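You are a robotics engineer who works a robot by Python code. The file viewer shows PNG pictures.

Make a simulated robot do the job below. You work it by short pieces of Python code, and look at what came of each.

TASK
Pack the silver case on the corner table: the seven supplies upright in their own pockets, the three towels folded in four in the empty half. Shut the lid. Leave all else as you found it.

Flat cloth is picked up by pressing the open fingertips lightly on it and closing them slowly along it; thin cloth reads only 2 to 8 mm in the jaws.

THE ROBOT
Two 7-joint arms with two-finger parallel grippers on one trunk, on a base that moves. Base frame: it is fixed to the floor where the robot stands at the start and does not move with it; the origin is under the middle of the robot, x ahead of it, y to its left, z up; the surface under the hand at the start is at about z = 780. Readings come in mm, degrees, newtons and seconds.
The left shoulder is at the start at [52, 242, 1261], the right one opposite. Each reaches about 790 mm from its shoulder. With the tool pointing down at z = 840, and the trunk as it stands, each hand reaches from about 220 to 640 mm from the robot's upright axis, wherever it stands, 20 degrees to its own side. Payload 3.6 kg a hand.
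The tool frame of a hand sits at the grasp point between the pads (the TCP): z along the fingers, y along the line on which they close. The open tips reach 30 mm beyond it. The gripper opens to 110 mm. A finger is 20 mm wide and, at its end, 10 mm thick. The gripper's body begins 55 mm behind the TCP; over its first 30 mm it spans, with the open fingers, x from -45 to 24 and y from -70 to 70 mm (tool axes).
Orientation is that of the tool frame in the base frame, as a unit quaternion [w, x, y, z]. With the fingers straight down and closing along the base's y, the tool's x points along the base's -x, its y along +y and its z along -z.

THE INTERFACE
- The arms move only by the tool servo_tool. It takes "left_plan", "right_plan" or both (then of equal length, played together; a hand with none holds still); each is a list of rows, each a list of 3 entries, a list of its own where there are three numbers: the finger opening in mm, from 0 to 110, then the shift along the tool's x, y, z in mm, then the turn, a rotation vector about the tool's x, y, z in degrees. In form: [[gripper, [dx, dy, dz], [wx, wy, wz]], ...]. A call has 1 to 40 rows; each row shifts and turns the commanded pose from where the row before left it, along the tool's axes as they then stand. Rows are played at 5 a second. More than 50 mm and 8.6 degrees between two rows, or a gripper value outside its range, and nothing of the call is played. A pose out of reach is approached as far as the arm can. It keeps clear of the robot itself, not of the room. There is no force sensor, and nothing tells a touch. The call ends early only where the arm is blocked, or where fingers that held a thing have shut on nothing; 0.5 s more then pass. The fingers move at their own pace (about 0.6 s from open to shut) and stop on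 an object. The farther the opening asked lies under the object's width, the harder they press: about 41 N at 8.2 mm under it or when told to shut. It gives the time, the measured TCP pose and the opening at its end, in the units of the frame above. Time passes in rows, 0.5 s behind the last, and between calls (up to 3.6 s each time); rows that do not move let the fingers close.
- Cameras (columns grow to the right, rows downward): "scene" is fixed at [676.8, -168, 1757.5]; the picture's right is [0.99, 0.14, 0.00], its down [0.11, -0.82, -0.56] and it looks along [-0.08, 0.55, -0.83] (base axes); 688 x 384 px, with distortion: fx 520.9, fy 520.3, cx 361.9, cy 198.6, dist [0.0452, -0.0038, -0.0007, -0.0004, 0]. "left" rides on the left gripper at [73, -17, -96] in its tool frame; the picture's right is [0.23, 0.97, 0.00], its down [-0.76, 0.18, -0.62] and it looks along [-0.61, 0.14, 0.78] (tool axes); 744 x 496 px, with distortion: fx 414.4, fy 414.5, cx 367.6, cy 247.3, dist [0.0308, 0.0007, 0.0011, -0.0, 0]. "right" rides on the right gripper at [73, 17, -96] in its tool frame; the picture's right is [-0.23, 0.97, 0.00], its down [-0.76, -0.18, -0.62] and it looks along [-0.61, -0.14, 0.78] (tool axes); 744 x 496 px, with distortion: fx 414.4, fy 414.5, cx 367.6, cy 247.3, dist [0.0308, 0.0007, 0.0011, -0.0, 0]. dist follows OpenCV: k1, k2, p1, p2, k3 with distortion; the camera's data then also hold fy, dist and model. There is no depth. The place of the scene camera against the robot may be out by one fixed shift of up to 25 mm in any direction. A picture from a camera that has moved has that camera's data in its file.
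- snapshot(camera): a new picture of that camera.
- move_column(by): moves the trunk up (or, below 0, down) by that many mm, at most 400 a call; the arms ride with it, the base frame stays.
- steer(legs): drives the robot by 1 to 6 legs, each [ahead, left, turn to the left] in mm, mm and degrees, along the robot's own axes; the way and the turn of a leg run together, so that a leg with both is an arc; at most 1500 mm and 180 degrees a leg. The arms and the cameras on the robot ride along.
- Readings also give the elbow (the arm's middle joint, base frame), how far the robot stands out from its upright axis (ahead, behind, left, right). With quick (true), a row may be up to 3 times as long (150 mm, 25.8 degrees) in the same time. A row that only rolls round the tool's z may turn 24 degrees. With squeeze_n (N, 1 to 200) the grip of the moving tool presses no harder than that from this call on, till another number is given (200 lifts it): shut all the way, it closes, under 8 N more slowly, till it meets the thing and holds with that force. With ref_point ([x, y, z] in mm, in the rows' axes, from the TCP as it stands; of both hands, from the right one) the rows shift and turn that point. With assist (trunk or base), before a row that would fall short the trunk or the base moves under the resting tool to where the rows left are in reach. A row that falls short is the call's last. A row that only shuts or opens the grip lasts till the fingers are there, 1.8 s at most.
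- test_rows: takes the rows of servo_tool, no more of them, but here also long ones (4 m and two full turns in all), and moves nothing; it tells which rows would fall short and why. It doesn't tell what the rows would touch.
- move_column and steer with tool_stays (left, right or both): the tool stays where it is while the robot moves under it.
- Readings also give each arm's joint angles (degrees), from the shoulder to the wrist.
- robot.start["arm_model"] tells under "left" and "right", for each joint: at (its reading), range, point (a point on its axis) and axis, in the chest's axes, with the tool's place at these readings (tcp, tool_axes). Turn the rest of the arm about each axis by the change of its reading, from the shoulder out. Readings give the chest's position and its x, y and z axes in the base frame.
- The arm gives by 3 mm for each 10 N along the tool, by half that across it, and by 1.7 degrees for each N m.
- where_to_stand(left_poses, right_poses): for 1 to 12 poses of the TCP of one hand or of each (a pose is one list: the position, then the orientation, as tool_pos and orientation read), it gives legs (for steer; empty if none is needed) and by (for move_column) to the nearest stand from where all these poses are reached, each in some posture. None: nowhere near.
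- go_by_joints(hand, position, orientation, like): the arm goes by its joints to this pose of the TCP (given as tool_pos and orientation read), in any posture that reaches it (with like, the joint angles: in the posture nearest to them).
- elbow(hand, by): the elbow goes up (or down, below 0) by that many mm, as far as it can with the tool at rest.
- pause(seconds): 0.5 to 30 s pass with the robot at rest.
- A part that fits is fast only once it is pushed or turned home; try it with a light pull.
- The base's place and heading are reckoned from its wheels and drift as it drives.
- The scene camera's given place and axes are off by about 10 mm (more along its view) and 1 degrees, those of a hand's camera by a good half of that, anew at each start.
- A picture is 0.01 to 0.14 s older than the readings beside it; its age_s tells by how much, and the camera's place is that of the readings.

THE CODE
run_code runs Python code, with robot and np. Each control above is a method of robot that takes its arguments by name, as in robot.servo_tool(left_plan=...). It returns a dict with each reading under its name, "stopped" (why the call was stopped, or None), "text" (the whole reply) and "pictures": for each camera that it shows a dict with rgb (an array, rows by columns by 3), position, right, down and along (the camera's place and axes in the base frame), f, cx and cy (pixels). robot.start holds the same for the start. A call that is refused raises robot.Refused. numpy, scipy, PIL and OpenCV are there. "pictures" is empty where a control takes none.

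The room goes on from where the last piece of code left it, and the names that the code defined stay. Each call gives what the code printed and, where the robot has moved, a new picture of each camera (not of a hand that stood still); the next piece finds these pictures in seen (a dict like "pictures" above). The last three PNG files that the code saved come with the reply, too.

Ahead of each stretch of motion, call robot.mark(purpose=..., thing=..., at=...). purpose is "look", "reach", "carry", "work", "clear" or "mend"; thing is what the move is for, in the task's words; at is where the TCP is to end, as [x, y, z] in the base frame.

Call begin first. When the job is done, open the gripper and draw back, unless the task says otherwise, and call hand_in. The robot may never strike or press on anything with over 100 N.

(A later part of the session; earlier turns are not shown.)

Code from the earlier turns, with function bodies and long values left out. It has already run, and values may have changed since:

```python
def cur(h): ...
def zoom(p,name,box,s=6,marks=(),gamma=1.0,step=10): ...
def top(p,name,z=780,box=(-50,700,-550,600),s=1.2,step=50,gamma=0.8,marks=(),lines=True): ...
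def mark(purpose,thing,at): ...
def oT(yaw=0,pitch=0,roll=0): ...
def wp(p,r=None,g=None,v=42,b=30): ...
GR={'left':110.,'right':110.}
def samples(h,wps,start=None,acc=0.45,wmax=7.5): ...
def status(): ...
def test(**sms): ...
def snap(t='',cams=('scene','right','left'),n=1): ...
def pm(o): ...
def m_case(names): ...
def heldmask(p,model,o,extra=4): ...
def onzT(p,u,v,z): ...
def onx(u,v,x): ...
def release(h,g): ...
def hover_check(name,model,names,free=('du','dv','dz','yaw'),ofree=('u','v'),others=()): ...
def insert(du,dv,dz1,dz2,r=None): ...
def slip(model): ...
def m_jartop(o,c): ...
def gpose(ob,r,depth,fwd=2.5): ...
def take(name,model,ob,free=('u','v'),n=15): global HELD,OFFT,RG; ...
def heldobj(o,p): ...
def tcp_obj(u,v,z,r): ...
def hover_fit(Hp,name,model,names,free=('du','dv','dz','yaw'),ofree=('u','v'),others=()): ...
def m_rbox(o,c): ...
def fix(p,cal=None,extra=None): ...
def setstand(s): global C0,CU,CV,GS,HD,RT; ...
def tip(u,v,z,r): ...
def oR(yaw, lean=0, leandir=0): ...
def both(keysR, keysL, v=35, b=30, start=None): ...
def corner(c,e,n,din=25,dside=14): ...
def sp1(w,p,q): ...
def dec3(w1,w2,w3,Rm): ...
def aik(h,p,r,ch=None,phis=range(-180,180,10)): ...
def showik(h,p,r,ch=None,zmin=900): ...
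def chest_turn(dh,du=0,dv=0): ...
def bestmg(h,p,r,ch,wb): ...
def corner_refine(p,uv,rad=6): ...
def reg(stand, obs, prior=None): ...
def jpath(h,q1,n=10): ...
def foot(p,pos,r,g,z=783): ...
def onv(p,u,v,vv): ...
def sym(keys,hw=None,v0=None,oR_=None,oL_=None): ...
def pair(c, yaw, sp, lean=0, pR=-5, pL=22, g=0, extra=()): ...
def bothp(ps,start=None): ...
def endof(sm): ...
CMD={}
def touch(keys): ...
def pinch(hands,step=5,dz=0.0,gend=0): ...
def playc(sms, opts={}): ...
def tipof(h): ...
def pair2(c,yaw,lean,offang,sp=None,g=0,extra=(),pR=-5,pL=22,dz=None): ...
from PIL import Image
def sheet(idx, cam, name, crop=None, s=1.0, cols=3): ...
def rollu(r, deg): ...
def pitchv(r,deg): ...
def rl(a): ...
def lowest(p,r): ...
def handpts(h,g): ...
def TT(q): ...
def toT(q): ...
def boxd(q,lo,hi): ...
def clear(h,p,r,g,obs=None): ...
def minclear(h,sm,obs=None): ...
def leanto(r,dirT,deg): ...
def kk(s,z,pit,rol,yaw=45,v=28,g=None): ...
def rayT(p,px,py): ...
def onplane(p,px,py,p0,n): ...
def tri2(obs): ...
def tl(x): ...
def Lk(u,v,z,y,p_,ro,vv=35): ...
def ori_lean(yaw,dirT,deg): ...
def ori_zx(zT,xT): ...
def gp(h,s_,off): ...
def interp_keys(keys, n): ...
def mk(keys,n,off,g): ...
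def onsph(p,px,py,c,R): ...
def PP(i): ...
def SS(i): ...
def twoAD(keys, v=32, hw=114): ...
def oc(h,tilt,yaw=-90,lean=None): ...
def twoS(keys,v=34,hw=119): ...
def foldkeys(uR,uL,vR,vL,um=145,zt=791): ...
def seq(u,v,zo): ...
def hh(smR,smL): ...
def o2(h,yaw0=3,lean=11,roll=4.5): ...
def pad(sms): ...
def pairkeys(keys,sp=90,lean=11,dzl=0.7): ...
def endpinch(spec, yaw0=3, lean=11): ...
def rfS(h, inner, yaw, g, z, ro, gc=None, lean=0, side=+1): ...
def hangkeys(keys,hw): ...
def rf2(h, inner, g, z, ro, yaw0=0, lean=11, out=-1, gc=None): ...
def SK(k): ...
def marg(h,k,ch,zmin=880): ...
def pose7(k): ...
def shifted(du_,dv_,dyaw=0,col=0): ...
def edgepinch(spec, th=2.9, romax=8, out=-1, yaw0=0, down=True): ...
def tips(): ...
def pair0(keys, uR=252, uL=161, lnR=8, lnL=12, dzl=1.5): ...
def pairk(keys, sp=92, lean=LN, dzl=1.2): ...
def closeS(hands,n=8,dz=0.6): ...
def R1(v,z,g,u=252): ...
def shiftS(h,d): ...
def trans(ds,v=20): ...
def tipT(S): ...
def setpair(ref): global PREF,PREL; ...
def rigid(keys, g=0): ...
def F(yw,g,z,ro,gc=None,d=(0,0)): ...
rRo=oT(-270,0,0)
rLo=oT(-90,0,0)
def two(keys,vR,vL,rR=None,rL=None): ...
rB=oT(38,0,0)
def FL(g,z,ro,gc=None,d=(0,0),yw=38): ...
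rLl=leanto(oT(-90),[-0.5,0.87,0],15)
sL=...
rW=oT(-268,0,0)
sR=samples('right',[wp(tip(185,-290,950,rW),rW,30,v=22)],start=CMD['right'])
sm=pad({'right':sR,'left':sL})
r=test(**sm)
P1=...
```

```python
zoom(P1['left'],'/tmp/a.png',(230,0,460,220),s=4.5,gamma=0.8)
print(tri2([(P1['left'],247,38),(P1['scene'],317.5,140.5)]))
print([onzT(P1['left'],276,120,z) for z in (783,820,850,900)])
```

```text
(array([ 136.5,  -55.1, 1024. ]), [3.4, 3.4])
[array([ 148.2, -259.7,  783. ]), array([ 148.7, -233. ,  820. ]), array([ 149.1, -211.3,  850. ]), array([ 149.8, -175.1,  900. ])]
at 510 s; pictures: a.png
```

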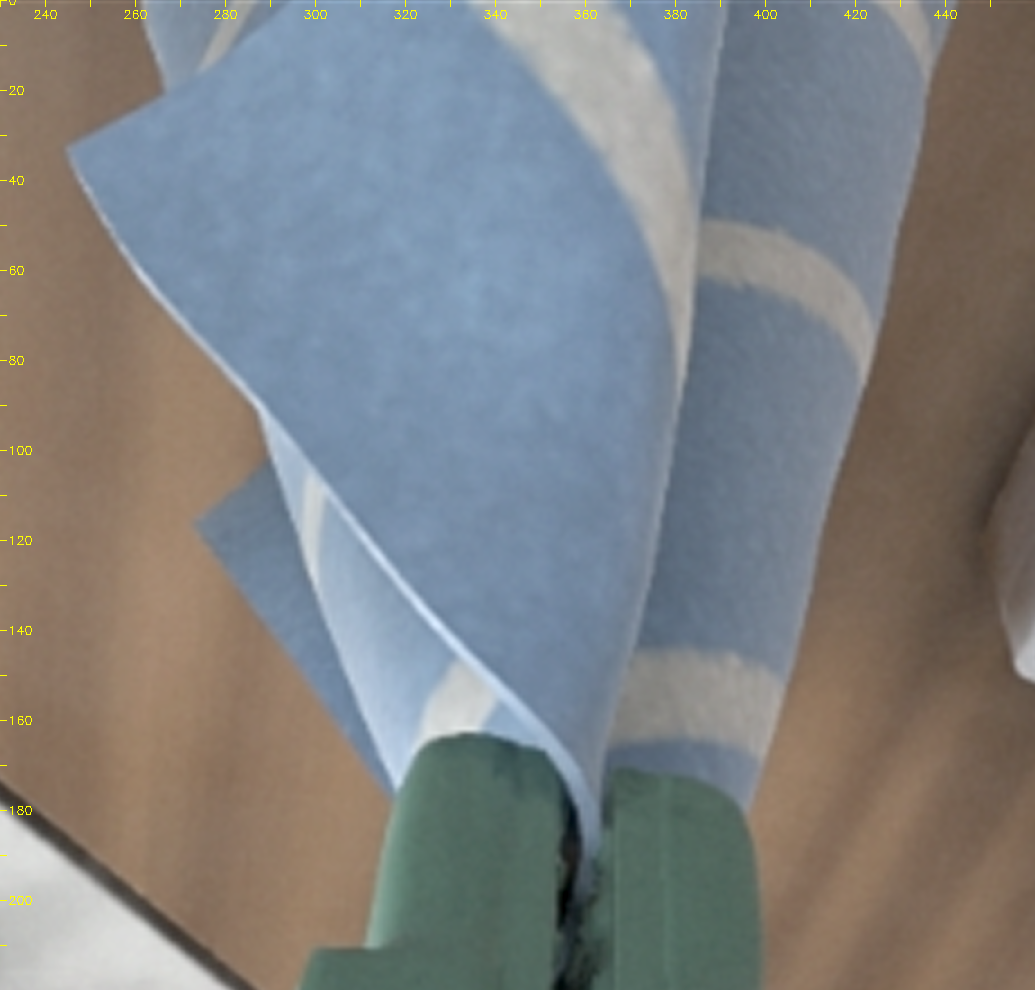

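```python
sL=samples('left',[wp(tip(185,0,1005,rLl),rLl,0,v=30,b=40),wp(tip(190,135,858,rLo),rLo,0,v=32)],start=CMD['left'])
sR=samples('right',[wp(tip(170,-140,880,rW),rW,30,v=18)],start=CMD['right']); sR=[CMD['right']]*(len(sL)+2-len(sR))+sR
sm=pad({'right':sR,'left':sL}); r=test(**sm); print(hh(sm['right'],sm['left']))
if 'every row' in r['text']:
    mark('work','blue towel',sL[-1][0])
    playc(sm); tips()
    P1=snap('blue_laid1',n=2)
    top(P1['right'],'/tmp/a.png',z=786,box=(60,300,-180,120),s=3.4,step=20)
```

```text
13 rows; test: every row is in reach
[154, 174, 188, 195, 198, 201, 205, 209, 213, 215, 206, 191, 183]
right 13 rows; err [-0.6  0.9  0. ] 0.2 open 28.5
left 13 rows; err [ 0.8 -0.5 -0.2] 0.33 open 2.0
{'right': ([169.4, -139.1, 880.0], 28.5), 'left': ([190.9, 134.6, 857.8], 2.0)}
at 517 s; pictures: scene, right, left, a.png
```

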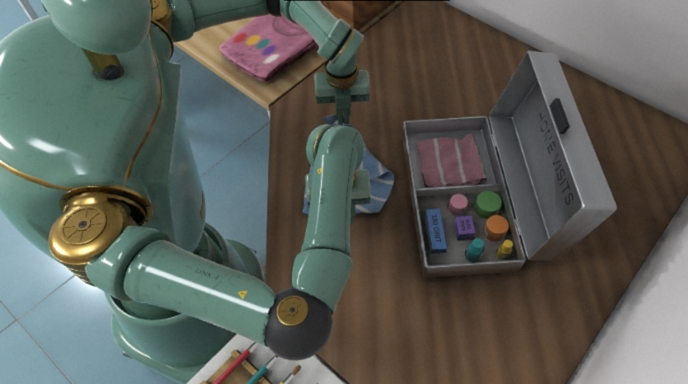

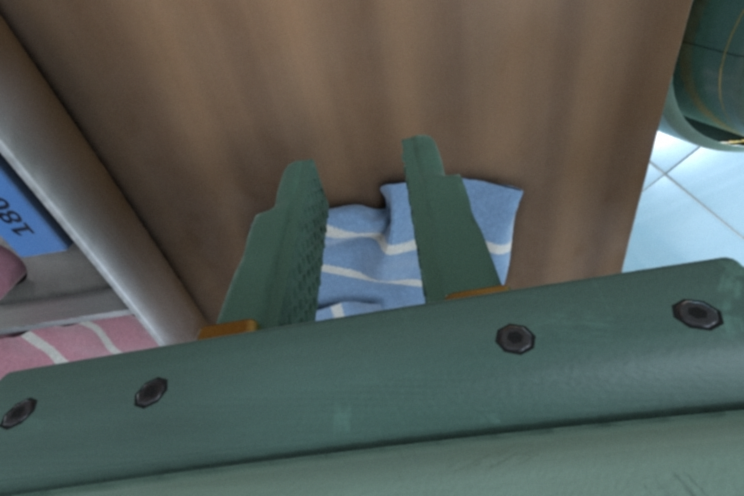

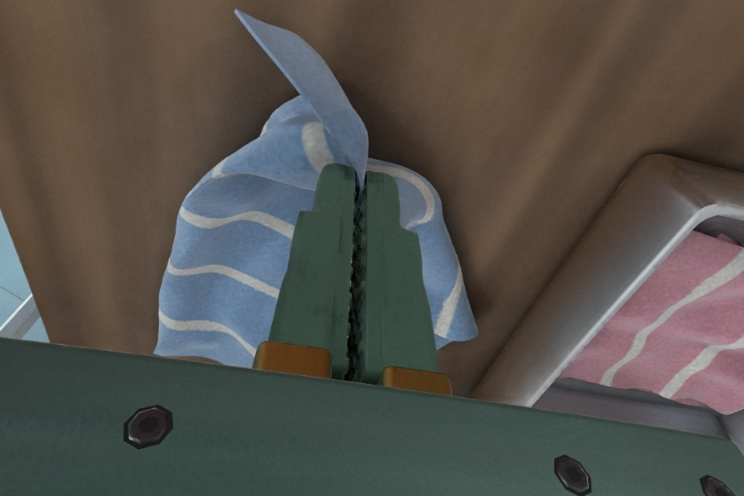

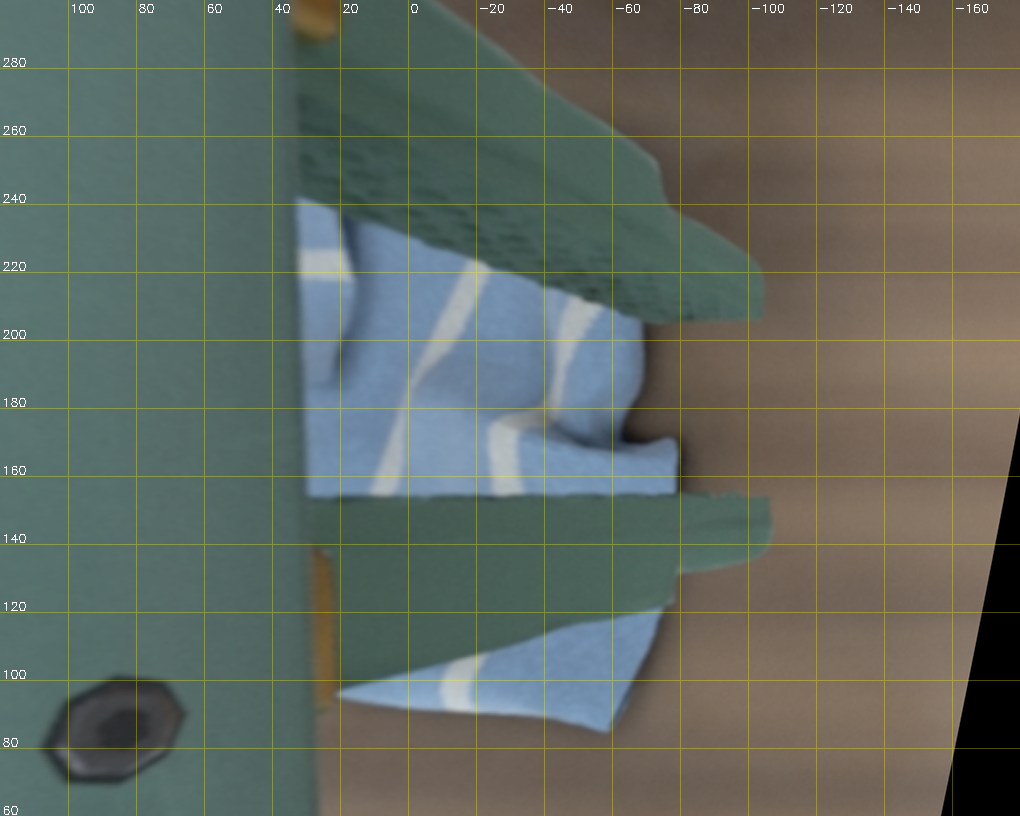

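```python
zoom(P1['scene'],'/tmp/a.png',(295,95,405,225),s=7,gamma=0.8)
zoom(P1['left'],'/tmp/b.png',(140,0,500,380),s=2.7,gamma=0.8)
top(P1['left'],'/tmp/c.png',z=784,box=(60,310,-100,200),s=3.2,step=20)
```

```text
at 517 s; pictures: a.png, b.png, c.png
```

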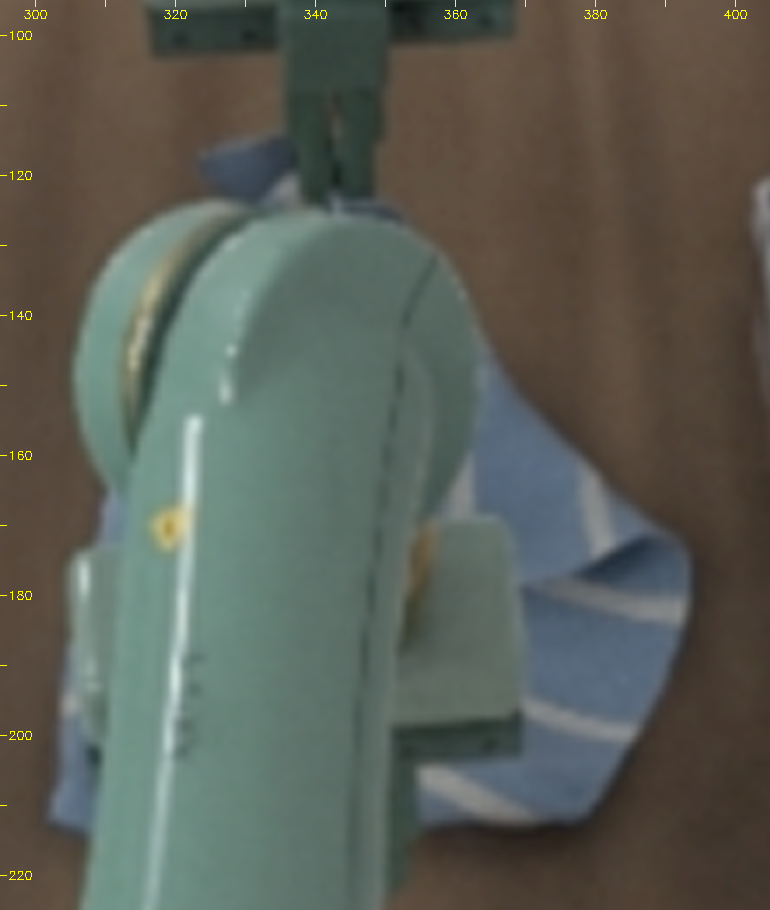

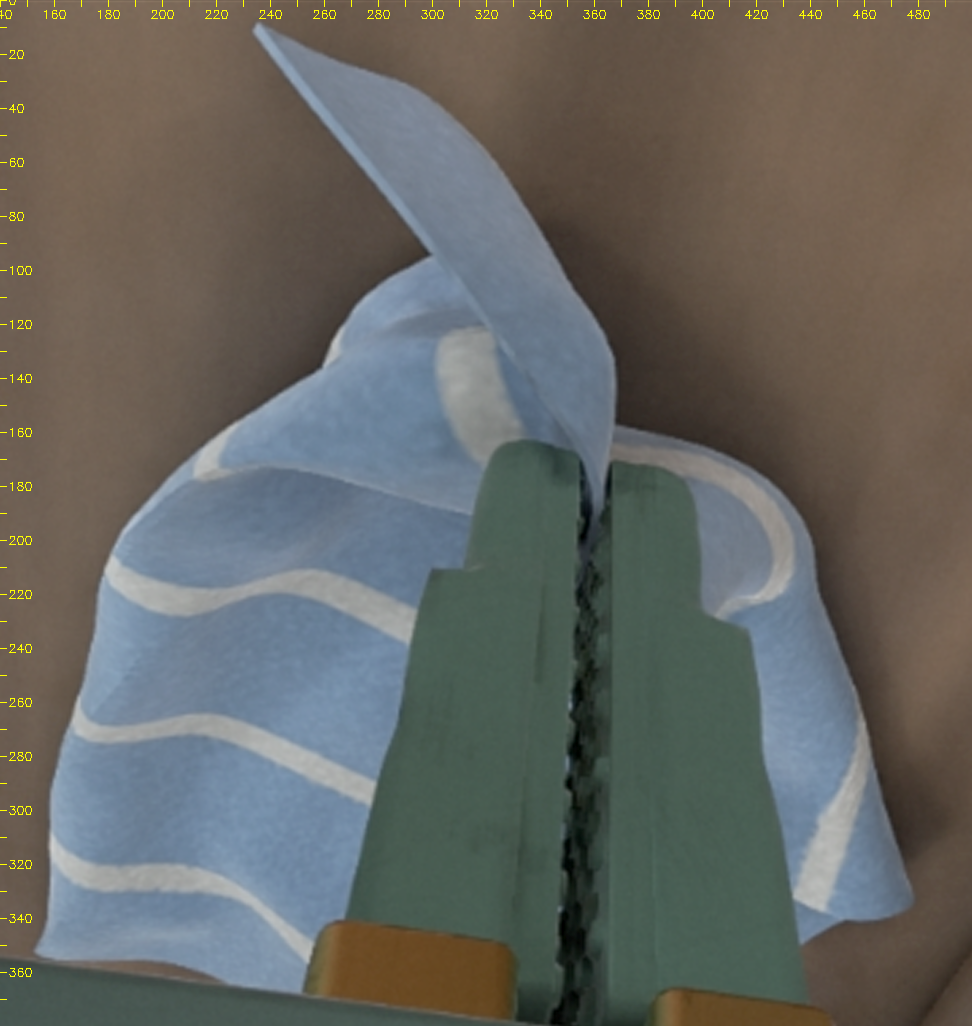

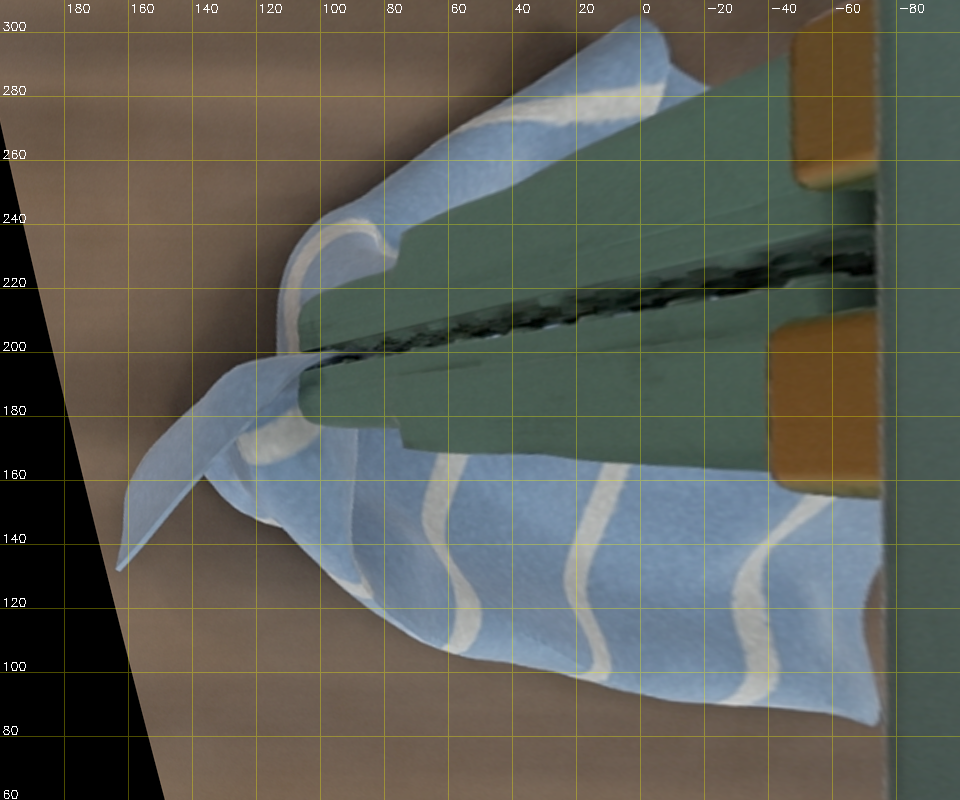

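```python
print(tri2([(P1['left'],235,9),(P1['scene'],323.5,117)]))
r1L=leanto(rLo,[1,0,0],8)
sL=samples('left',[wp(tip(218,152,838,rLo),rLo,0,v=18,b=20),wp(tip(246,158,798,r1L),r1L,0,v=14)],start=CMD['left'])
sL+=[(tip(250,158,798,r1L),r1L,14.),(tip(256,158,802,r1L),r1L,29.)]
sL+=samples('left',[wp(tip(250,160,845,rLo),rLo,29,v=20,b=20),wp(tip(190,190,870,rLo),rLo,29,v=25)],start=sL[-1])
rC=oT(-275,0,0)
sR=samples('right',[wp(tip(92,-50,845,rC),rC,29,v=16)],start=CMD['right']); sR=[CMD['right']]*(len(sL)-len(sR))+sR
sm=pad({'right':sR,'left':sL}); r=test(**sm); print(min(hh(sm['right'],sm['left'])),minclear('left',sL))
if 'every row' in r['text']:
    mark('mend','blue towel',sL[-1][0])
    playc(sm); tips()
    P1=snap('blue_laid2',n=2)
    top(P1['right'],'/tmp/a.png',z=784,box=(40,200,-120,60),s=4.5,step=20)
    top(P1['left'],'/tmp/b.png',z=784,box=(80,300,40,260),s=4,step=20)
```

```text
(array([141.3, 173.1, 828.3]), [1.4, 1.4])
15 rows; test: every row is in reach
152 {'front': (34, 8), 'left': (34, 8), 'back': (189, 8), 'div': (162, 7), 'sup': (168, 7), 'tall': (287, 8), 'lid': (196, 8), 'table': (14, 7)}
right 15 rows; err [0.1 1.4 0.5] 0.16 open 28.5
left 15 rows; err [ 1.3 -0.9  0.3] 0.21 open 29.2
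{'right': ([92.0, -48.6, 845.5], 28.5), 'left': ([191.3, 189.0, 870.3], 29.2)}
at 520 s; pictures: scene, right, left, a.png, b.png
```

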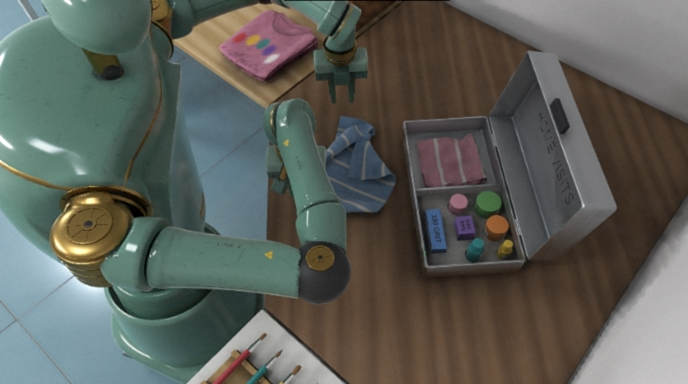

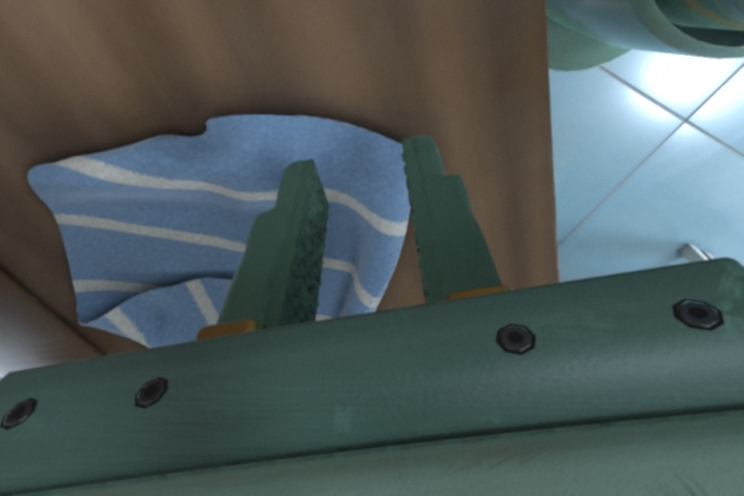

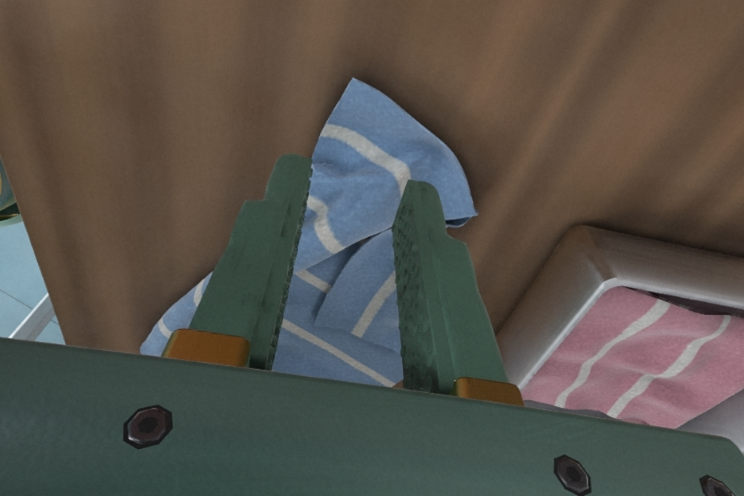

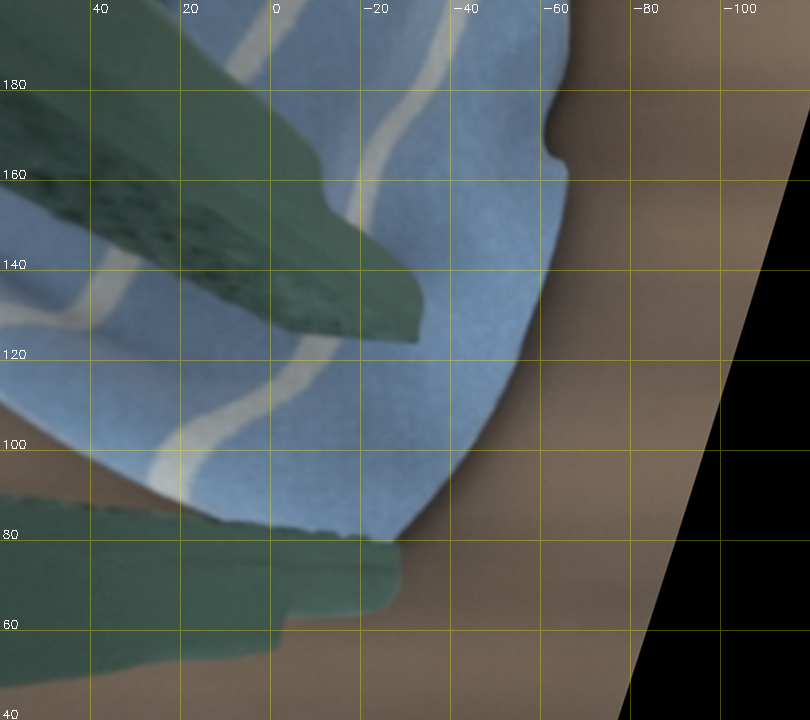

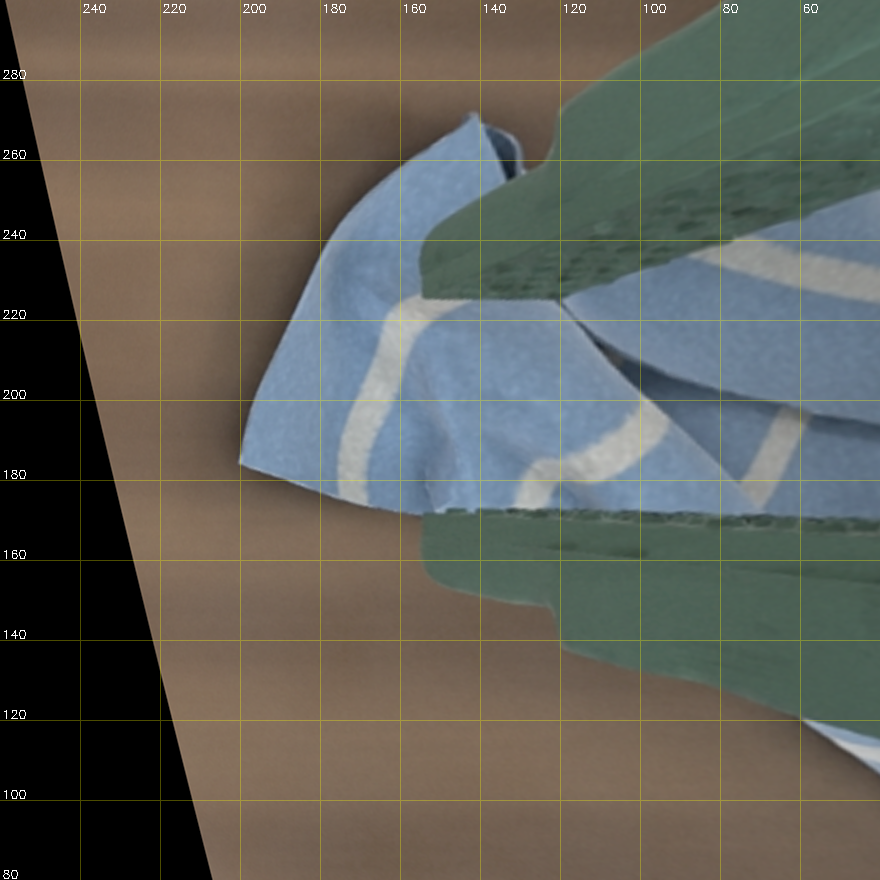

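```python
PIN={'left':(np.array([197.5,178.5]),-105,+1),'right':(np.array([100.5,-13.0]),-280,-1)}
def FF(h,g,z,ro,gc=None): 
    i_,yw,sd=PIN[h]; return rfS(h,i_,yw,g,z+(1.2 if h=='left' else 0),ro,gc=gc,side=sd)
def pressboth(hands=('right','left'),g=29,ro=2.5,zc=780.3):
    sm={h:samples(h,[wp(*FF(h,g,803,ro)[:2],g,v=25,b=0)],start=CMD[h])+[FF(h,g,z,ro) for z in (zc+11,zc+4.5,zc+1.5,zc)] for h in hands}
    n=max(len(s) for s in sm.values()); return {h:[CMD[h]]*(n-len(s))+s for h,s in sm.items()}
sm=pressboth(); r=test(**sm); print([tipT(s[-1]) for s in sm.values()])
mark('reach','blue towel',sm['right'][-1][0])
playc(sm); tips()
def look2(t,box=(250,80,480,280)):
    global P1
    P1=snap(t,cams=('right','left'),n=2)
    a=zoom(P1['right'],None,box,s=2.8,gamma=0.75); b=zoom(P1['left'],None,box,s=2.8,gamma=0.75); Image.fromarray(np.hstack([a,b])).save('/tmp/a.png')
look2('press_blue')
```

```text
9 rows; test: every row is in reach
[array([ 86.2, -10.5, 780.3]), array([183.5, 182.3, 781.5])]
right 9 rows; err [-0.9  1.3  2.2] 0.26 open 28.5
left 9 rows; err [ 1.  -0.5  1.8] 0.39 open 29.2
{'right': ([85.5, -9.2, 782.5], 28.5), 'left': ([184.5, 181.6, 783.3], 29.2)}
at 522 s; pictures: scene, right, left, a.png
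```

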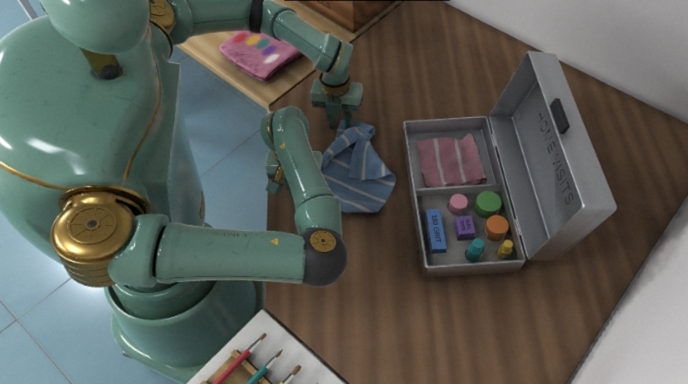

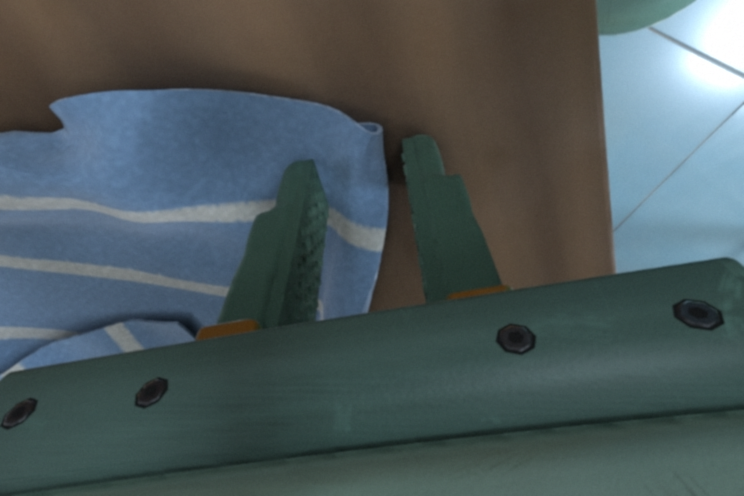

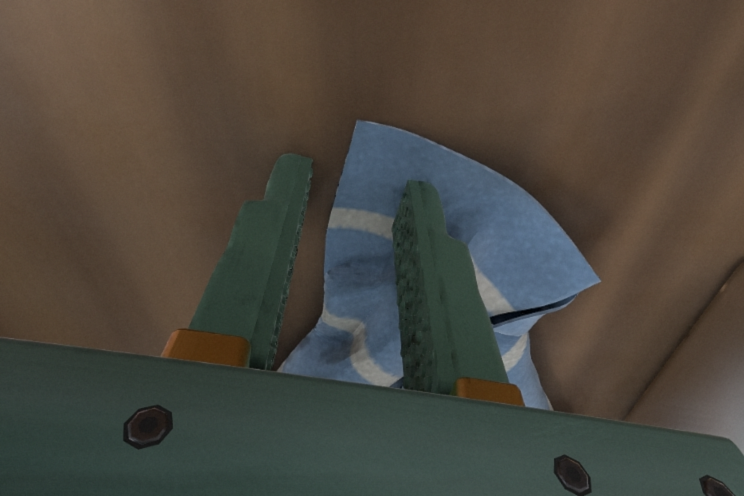

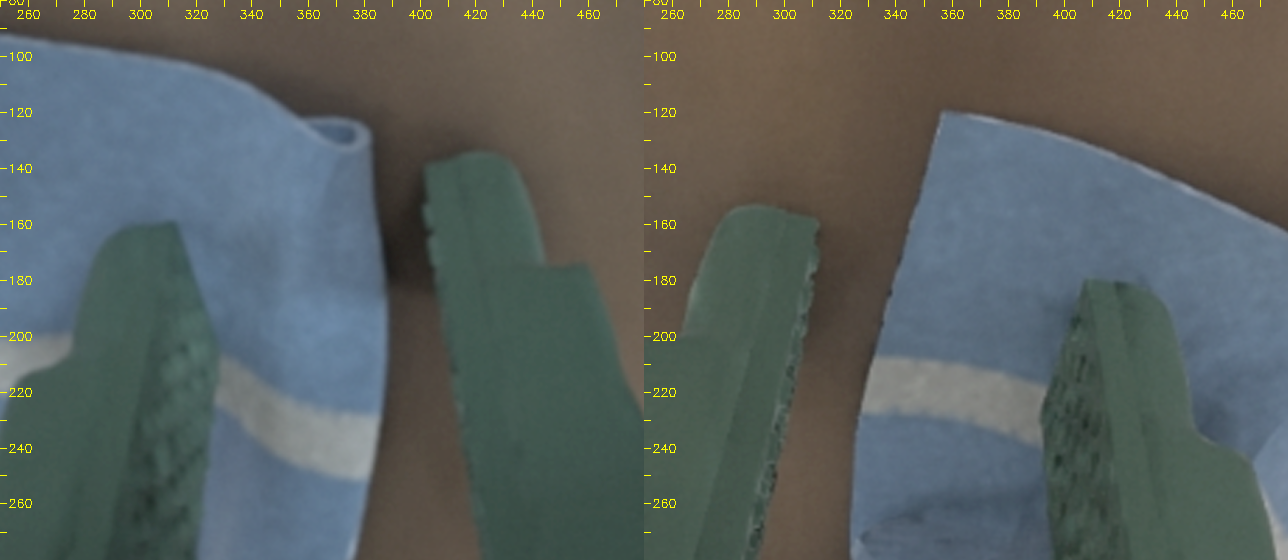

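```python
for q in ((383,130),(388,195),(384,235),(376,280),(369,310)): print(q,onzT(P1['right'],*q,783),onzT(P1['right'],*q,788))
e1=onzT(P1['right'],387,205,786)[:2]; e2=onzT(P1['right'],378,270,786)[:2]; d=(e2-e1)/np.linalg.norm(e2-e1); az=np.degrees(np.arctan2(d[1],d[0])); ep=onzT(P1['right'],384,235,786)[:2]
print(az,ep)
```

```text
(383, 130) [ 73.2 -21.7 783. ] [ 72.3 -23.7 788. ]
(388, 195) [ 80.4   1.5 783. ] [ 79.2  -1.4 788. ]
(384, 235) [ 88.2  17.7 783. ] [ 86.8  14.2 788. ]
(376, 280) [100.   38.7 783. ] [ 98.1  34.4 788. ]
(369, 310) [109.9  54.8 783. ] [107.6  49.8 788. ]
62.301926281506454 [87.3 15.6]
at 522 s; pictures: none, as the robot has not moved
```

```python
status()
old=PIN['right']
PIN['right']=(np.array([105.0,9.5]),-290,-1)
a=FF('right',29,793,2.5); mid=((CMD['right'][0]+a[0])/2+[0,0,8],oT(-285),29.)
sm={'right':[(CMD['right'][0]+[0,0,9],CMD['right'][1],29.),mid,a,FF('right',29,785,2.5),FF('right',29,781.8,2.5),FF('right',29,780.3,2.5)]}
r=test(**sm)
if 'every row' in r['text']:
    playc(sm); tips()
    mark('work','blue towel',sm['right'][-1][0])
    sm={h:[FF(h,g,780.3,ro) for g,ro in((24,2.8),(20,3.2),(16,3.5),(12,3.5))] for h in PIN}
    playc(sm); tips(); look2('sweep_blue')
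```

```text
right [ 84.1  -9.  812.5] yaw/pitch/roll [80.1 -0.  -2.8] open 28.5 q [  91.    9.  -96.  113. -141.  108.  173.] elb [ 134. -290. 1022.]
left [183.2 182.1 813.3] yaw/pitch/roll [-104.6    0.2    2.5] open 29.2 q [  64.   44.  -57.  114.  108. -126.   -3.] elb [ -1. 408. 949.]
chest [-199.6  -40.6 1097.1] t 522.0
6 rows; test: every row is in reach
right 6 rows; err [-0.5  1.2  2.2] 0.19 open 28.5
{'right': ([90.9, 15.7, 782.5], 28.5), 'left': ([184.4, 181.7, 783.3], 29.2)}
left 4 rows; err [ 0.3 -0.8  2.2] 0.46 open 12.5
right 4 rows; err [-2.   1.5  2.4] 0.27 open 11.3
{'right': ([97.3, 13.1, 782.7], 11.3), 'left': ([191.8, 179.4, 783.6], 12.5)}
at 525 s; pictures: scene, right, left, a.png
```

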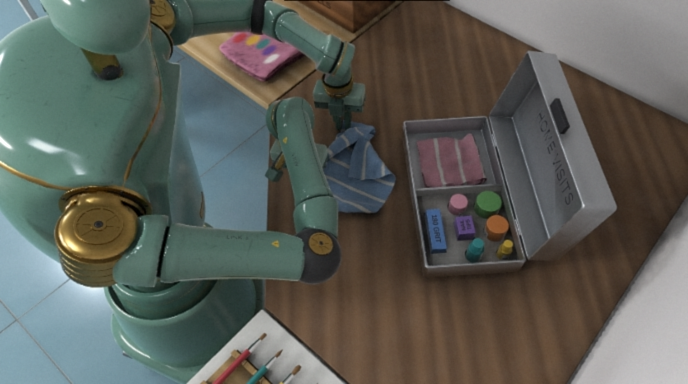

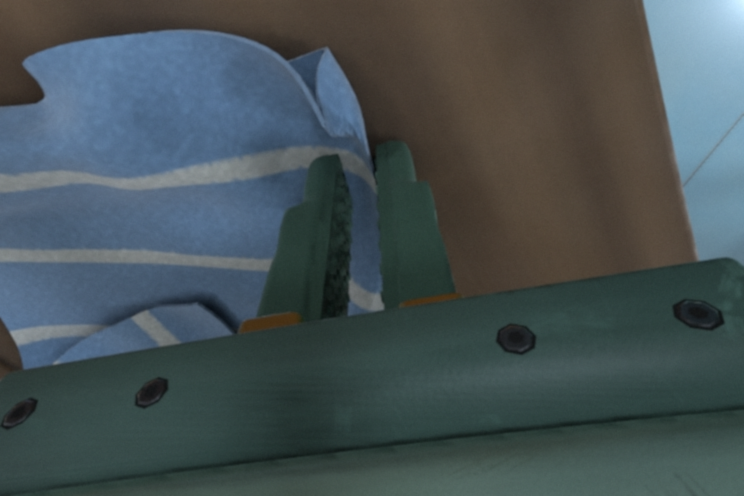

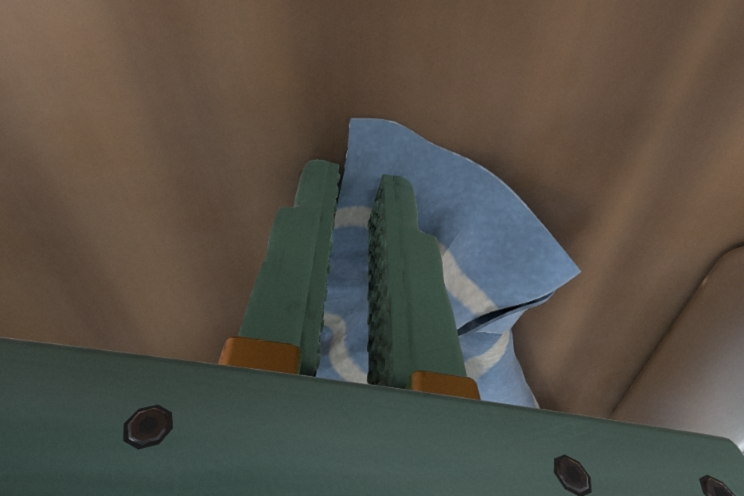

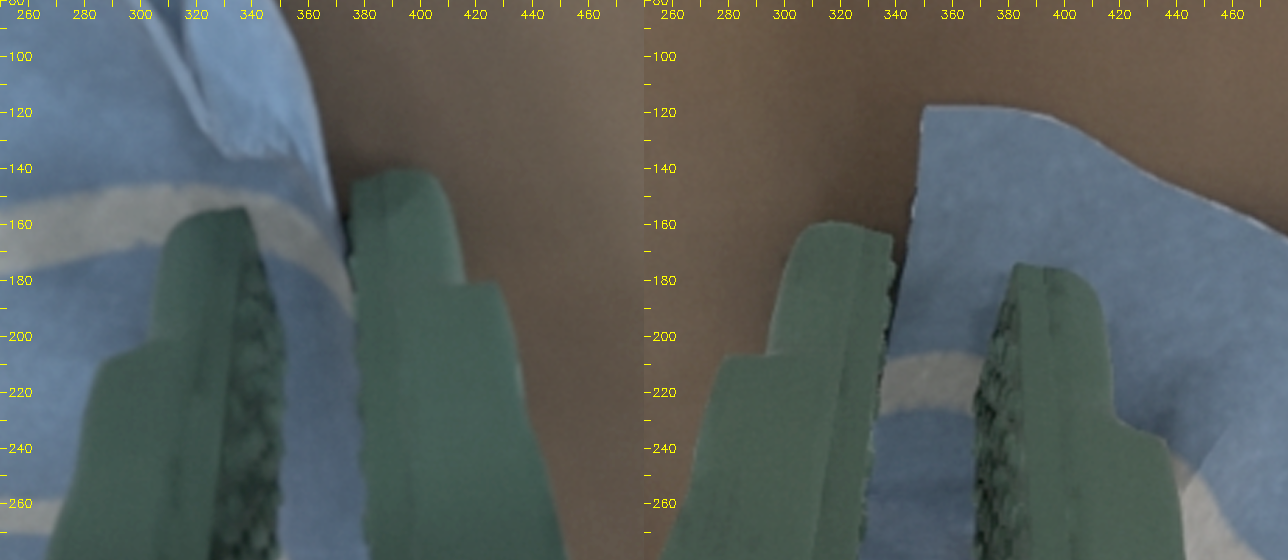

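```python
sm={'left':[FF('left',12,780.8,-3),FF('left',12,782.2,-9),FF('left',12,783.6,-15)],'right':[FF('right',7,781.2,2.5,gc=0),FF('right',4,782.2,1,gc=0),FF('right',4,782.6,0,gc=0)]}
playc(sm); tips(); look2('scoop_blue')
```

```text
STOPPED stopped in row 3 (left hand): the held thing left the tool; the commanded pose is now the measured one
time_s: 526.2
left_tool_pos: [543.3, 637.5, 817.5]
left_orientation: [-0.094, 0.723, 0.679, -0.085]
left_opening: 11.7
left_joint angles: [77.6, 36.8, -69.6, 96.1, 130.5, -137.1, 1.5]
left_elbow: [357.0, 802.9, 982.9]
right_tool_pos: [478.8, 455.6, 813.7]
right_orientation: [0.002, -0.651, 0.759, 0.0]
right_opening: 2.3
right_joint angles: [83.0, 6.4, -86.6, 105.9, -150.3, 118.7, 169.3]
right_elbow: [554.0, 177.1, 981.0]
left joints allow a turn about the tool's z of: [190.0, -210.0]
right joints allow a turn about the tool's z of: [10.0, -360.0]
trunk travel left (down, up): [-209.0, 554.0]
robot x, y, heading: [107.4, 328.4, 13.3]
stands out: [600.0, 320.0, 480.0, 310.0]
chest position: [193.7, 346.8, 1096.0]
chest axes: [[0.9452, 0.2204, -0.241], [-0.2271, 0.9739, 0.0], [0.2347, 0.0548, 0.9705]]
stopped in row 3 (left hand): the held thing left the tool; the commanded pose is now the measured one
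left 3 rows; err [ 1.5 -1.1  3.7] 0.56 open 11.7
right 3 rows; err [-0.8  0.8  1.1] 0.24 open 2.3
{'right': ([102.4, 11.1, 783.7], 2.3), 'left': ([193.5, 179.0, 788.5], 11.7)}
at 526 s; pictures: scene, right, left, a.png
```

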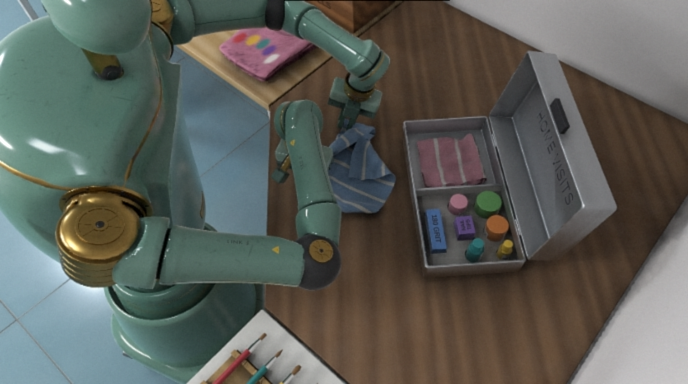

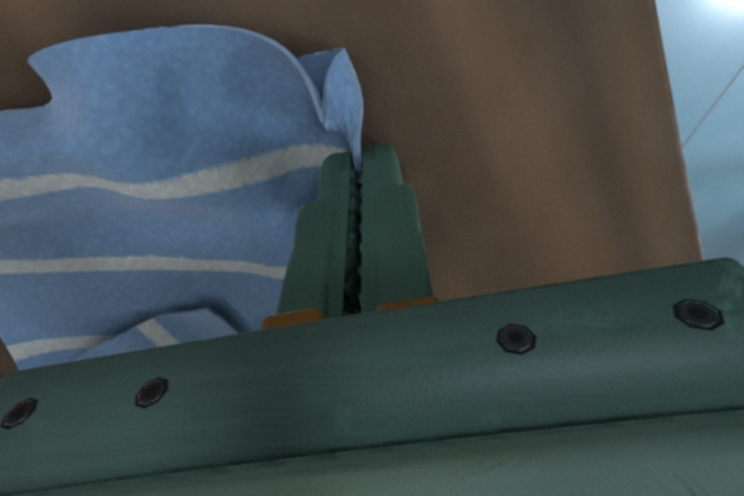

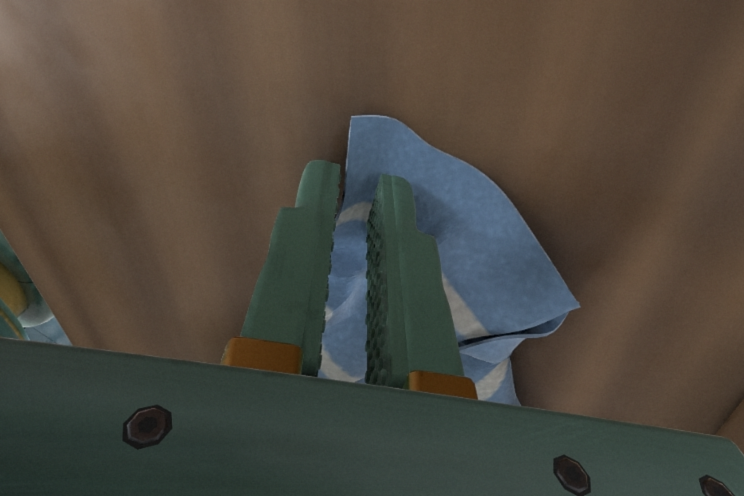

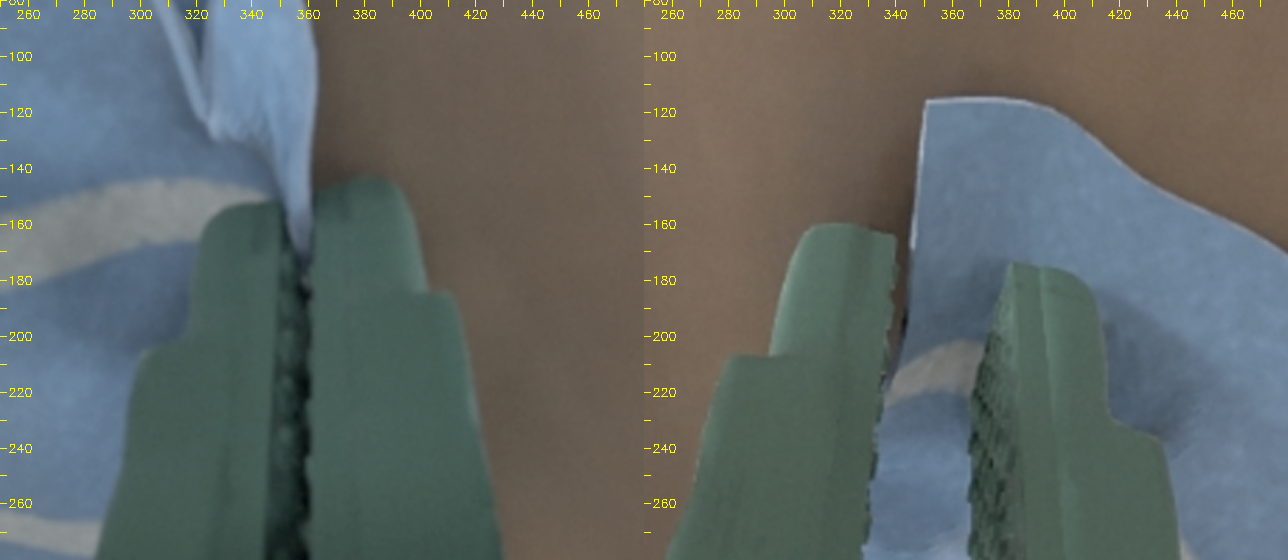

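```python
for h in ('left','right'): CMD[h]=(*cur(h),GR[h])
sm={'left':[FF('left',12,784.2,-9),FF('left',12,782.4,-2),FF('left',7,782.0,2,gc=0),FF('left',4,782.6,1,gc=0),FF('left',4,783,0,gc=0),FF('left',4,783,0,gc=0)]}
playc(sm); tips(); look2('shut_blue')
```

```text
left 6 rows; err [-0.4  0.1  0.2] 0.17 open 2.0
{'right': ([102.5, 11.2, 783.7], 2.3), 'left': ([195.1, 179.0, 784.4], 2.0)}
at 528 s; pictures: scene, left, a.png
```

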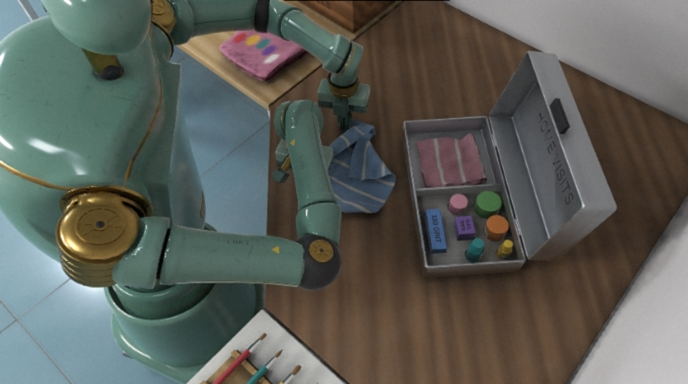

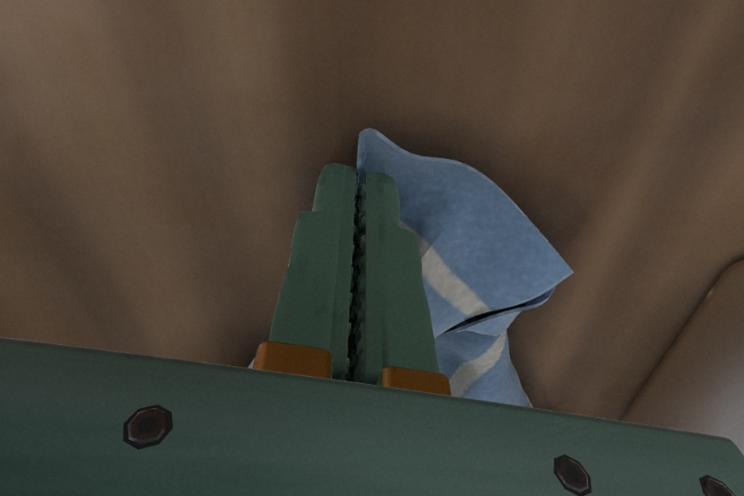

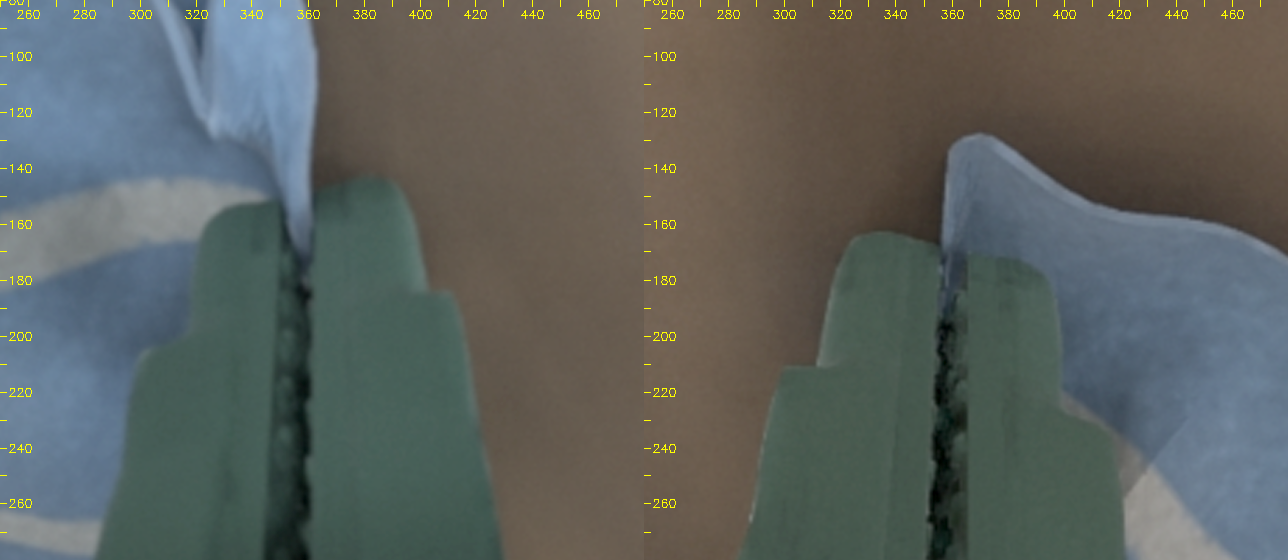

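```python
Ps=snap('blue_s',cams=('scene',),n=6)
a=top(Ps['scene'],None,z=784,box=(60,310,-100,220),s=2.6,step=20); b=top(P1['right'],None,z=784,box=(60,310,-100,220),s=2.6,step=20); Image.fromarray(np.vstack([a,b])).save('/tmp/a.png')
```

```text
at 528 s; pictures: a.png
```

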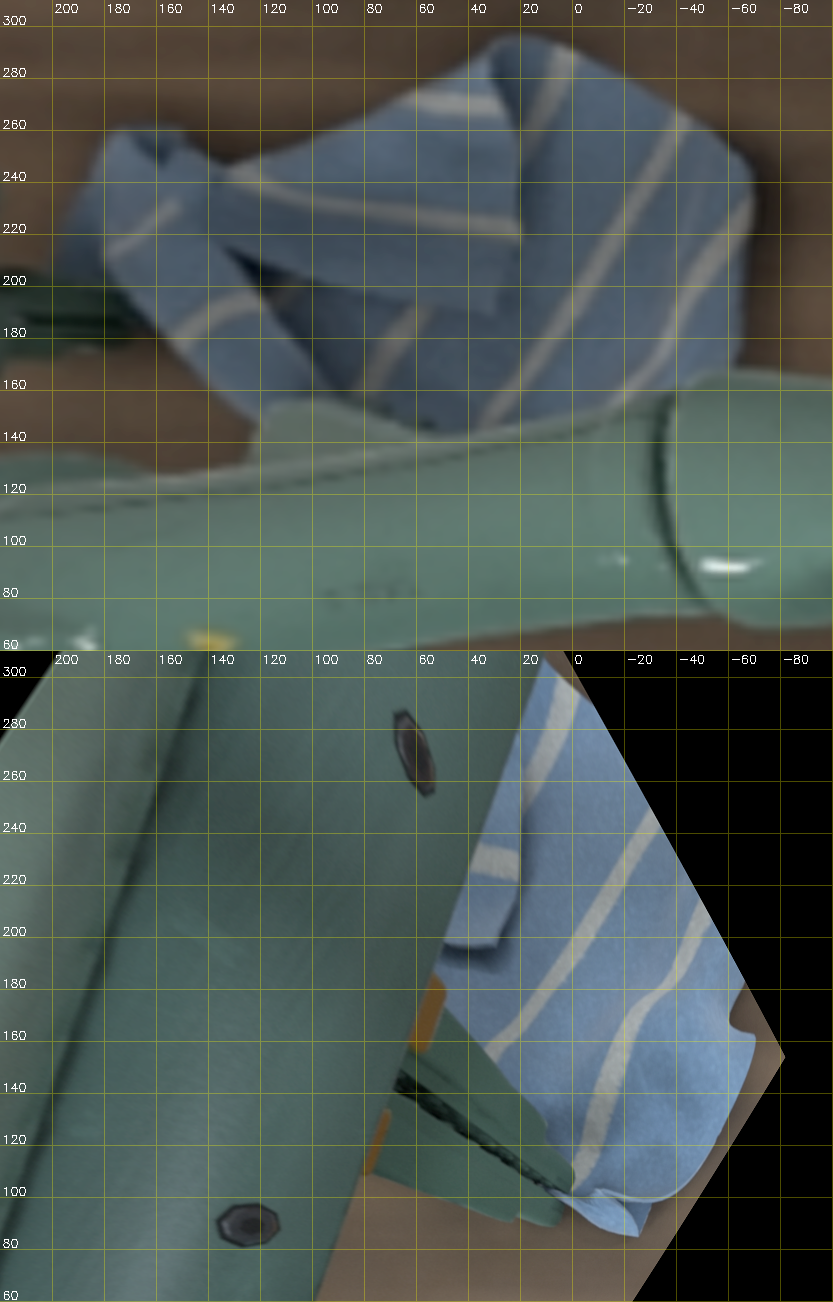

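```python
wR=[((106,10,830),oT(-288),0,18,15),((140,-40,950),oT(-280),0,32),((195,-100,1055),rRo,0,30),((278,-110,1062),rRo,0,22)]
wL=[((192,175,833),oT(-106),0),((190,140,954),oT(-98),0),((197,88,1060),rLo,0),((278,78,1067),rLo,0)]
sm=both(wR,wL,start=CMD); r=test(**sm); print([round(np.linalg.norm(tipT(a)-tipT(b))) for a,b in zip(sm['right'],sm['left'])],min(hh(sm['right'],sm['left'])))
if 'every row' in r['text']:
    mark('work','blue towel',sm['right'][-1][0])
    playc(sm); tips()
    P1=snap('hang_blue',n=1)
    zoom(P1['scene'],'/tmp/a.png',(300,30,460,280),s=4,gamma=0.8)
```

```text
17 rows; test: every row is in reach
[191, 189, 187, 186, 185, 186, 186, 186, 186, 186, 186, 188, 188, 188, 188, 188, 188] 91
right 17 rows; err [ 0.2  0.3 -0.2] 0.26 open 2.3
left 17 rows; err [ 0.2 -0.1 -1.2] 0.26 open 2.0
{'right': ([278.3, -109.7, 1061.8], 2.3), 'left': ([278.3, 78.0, 1065.8], 2.0)}
at 532 s; pictures: scene, right, left, a.png
```

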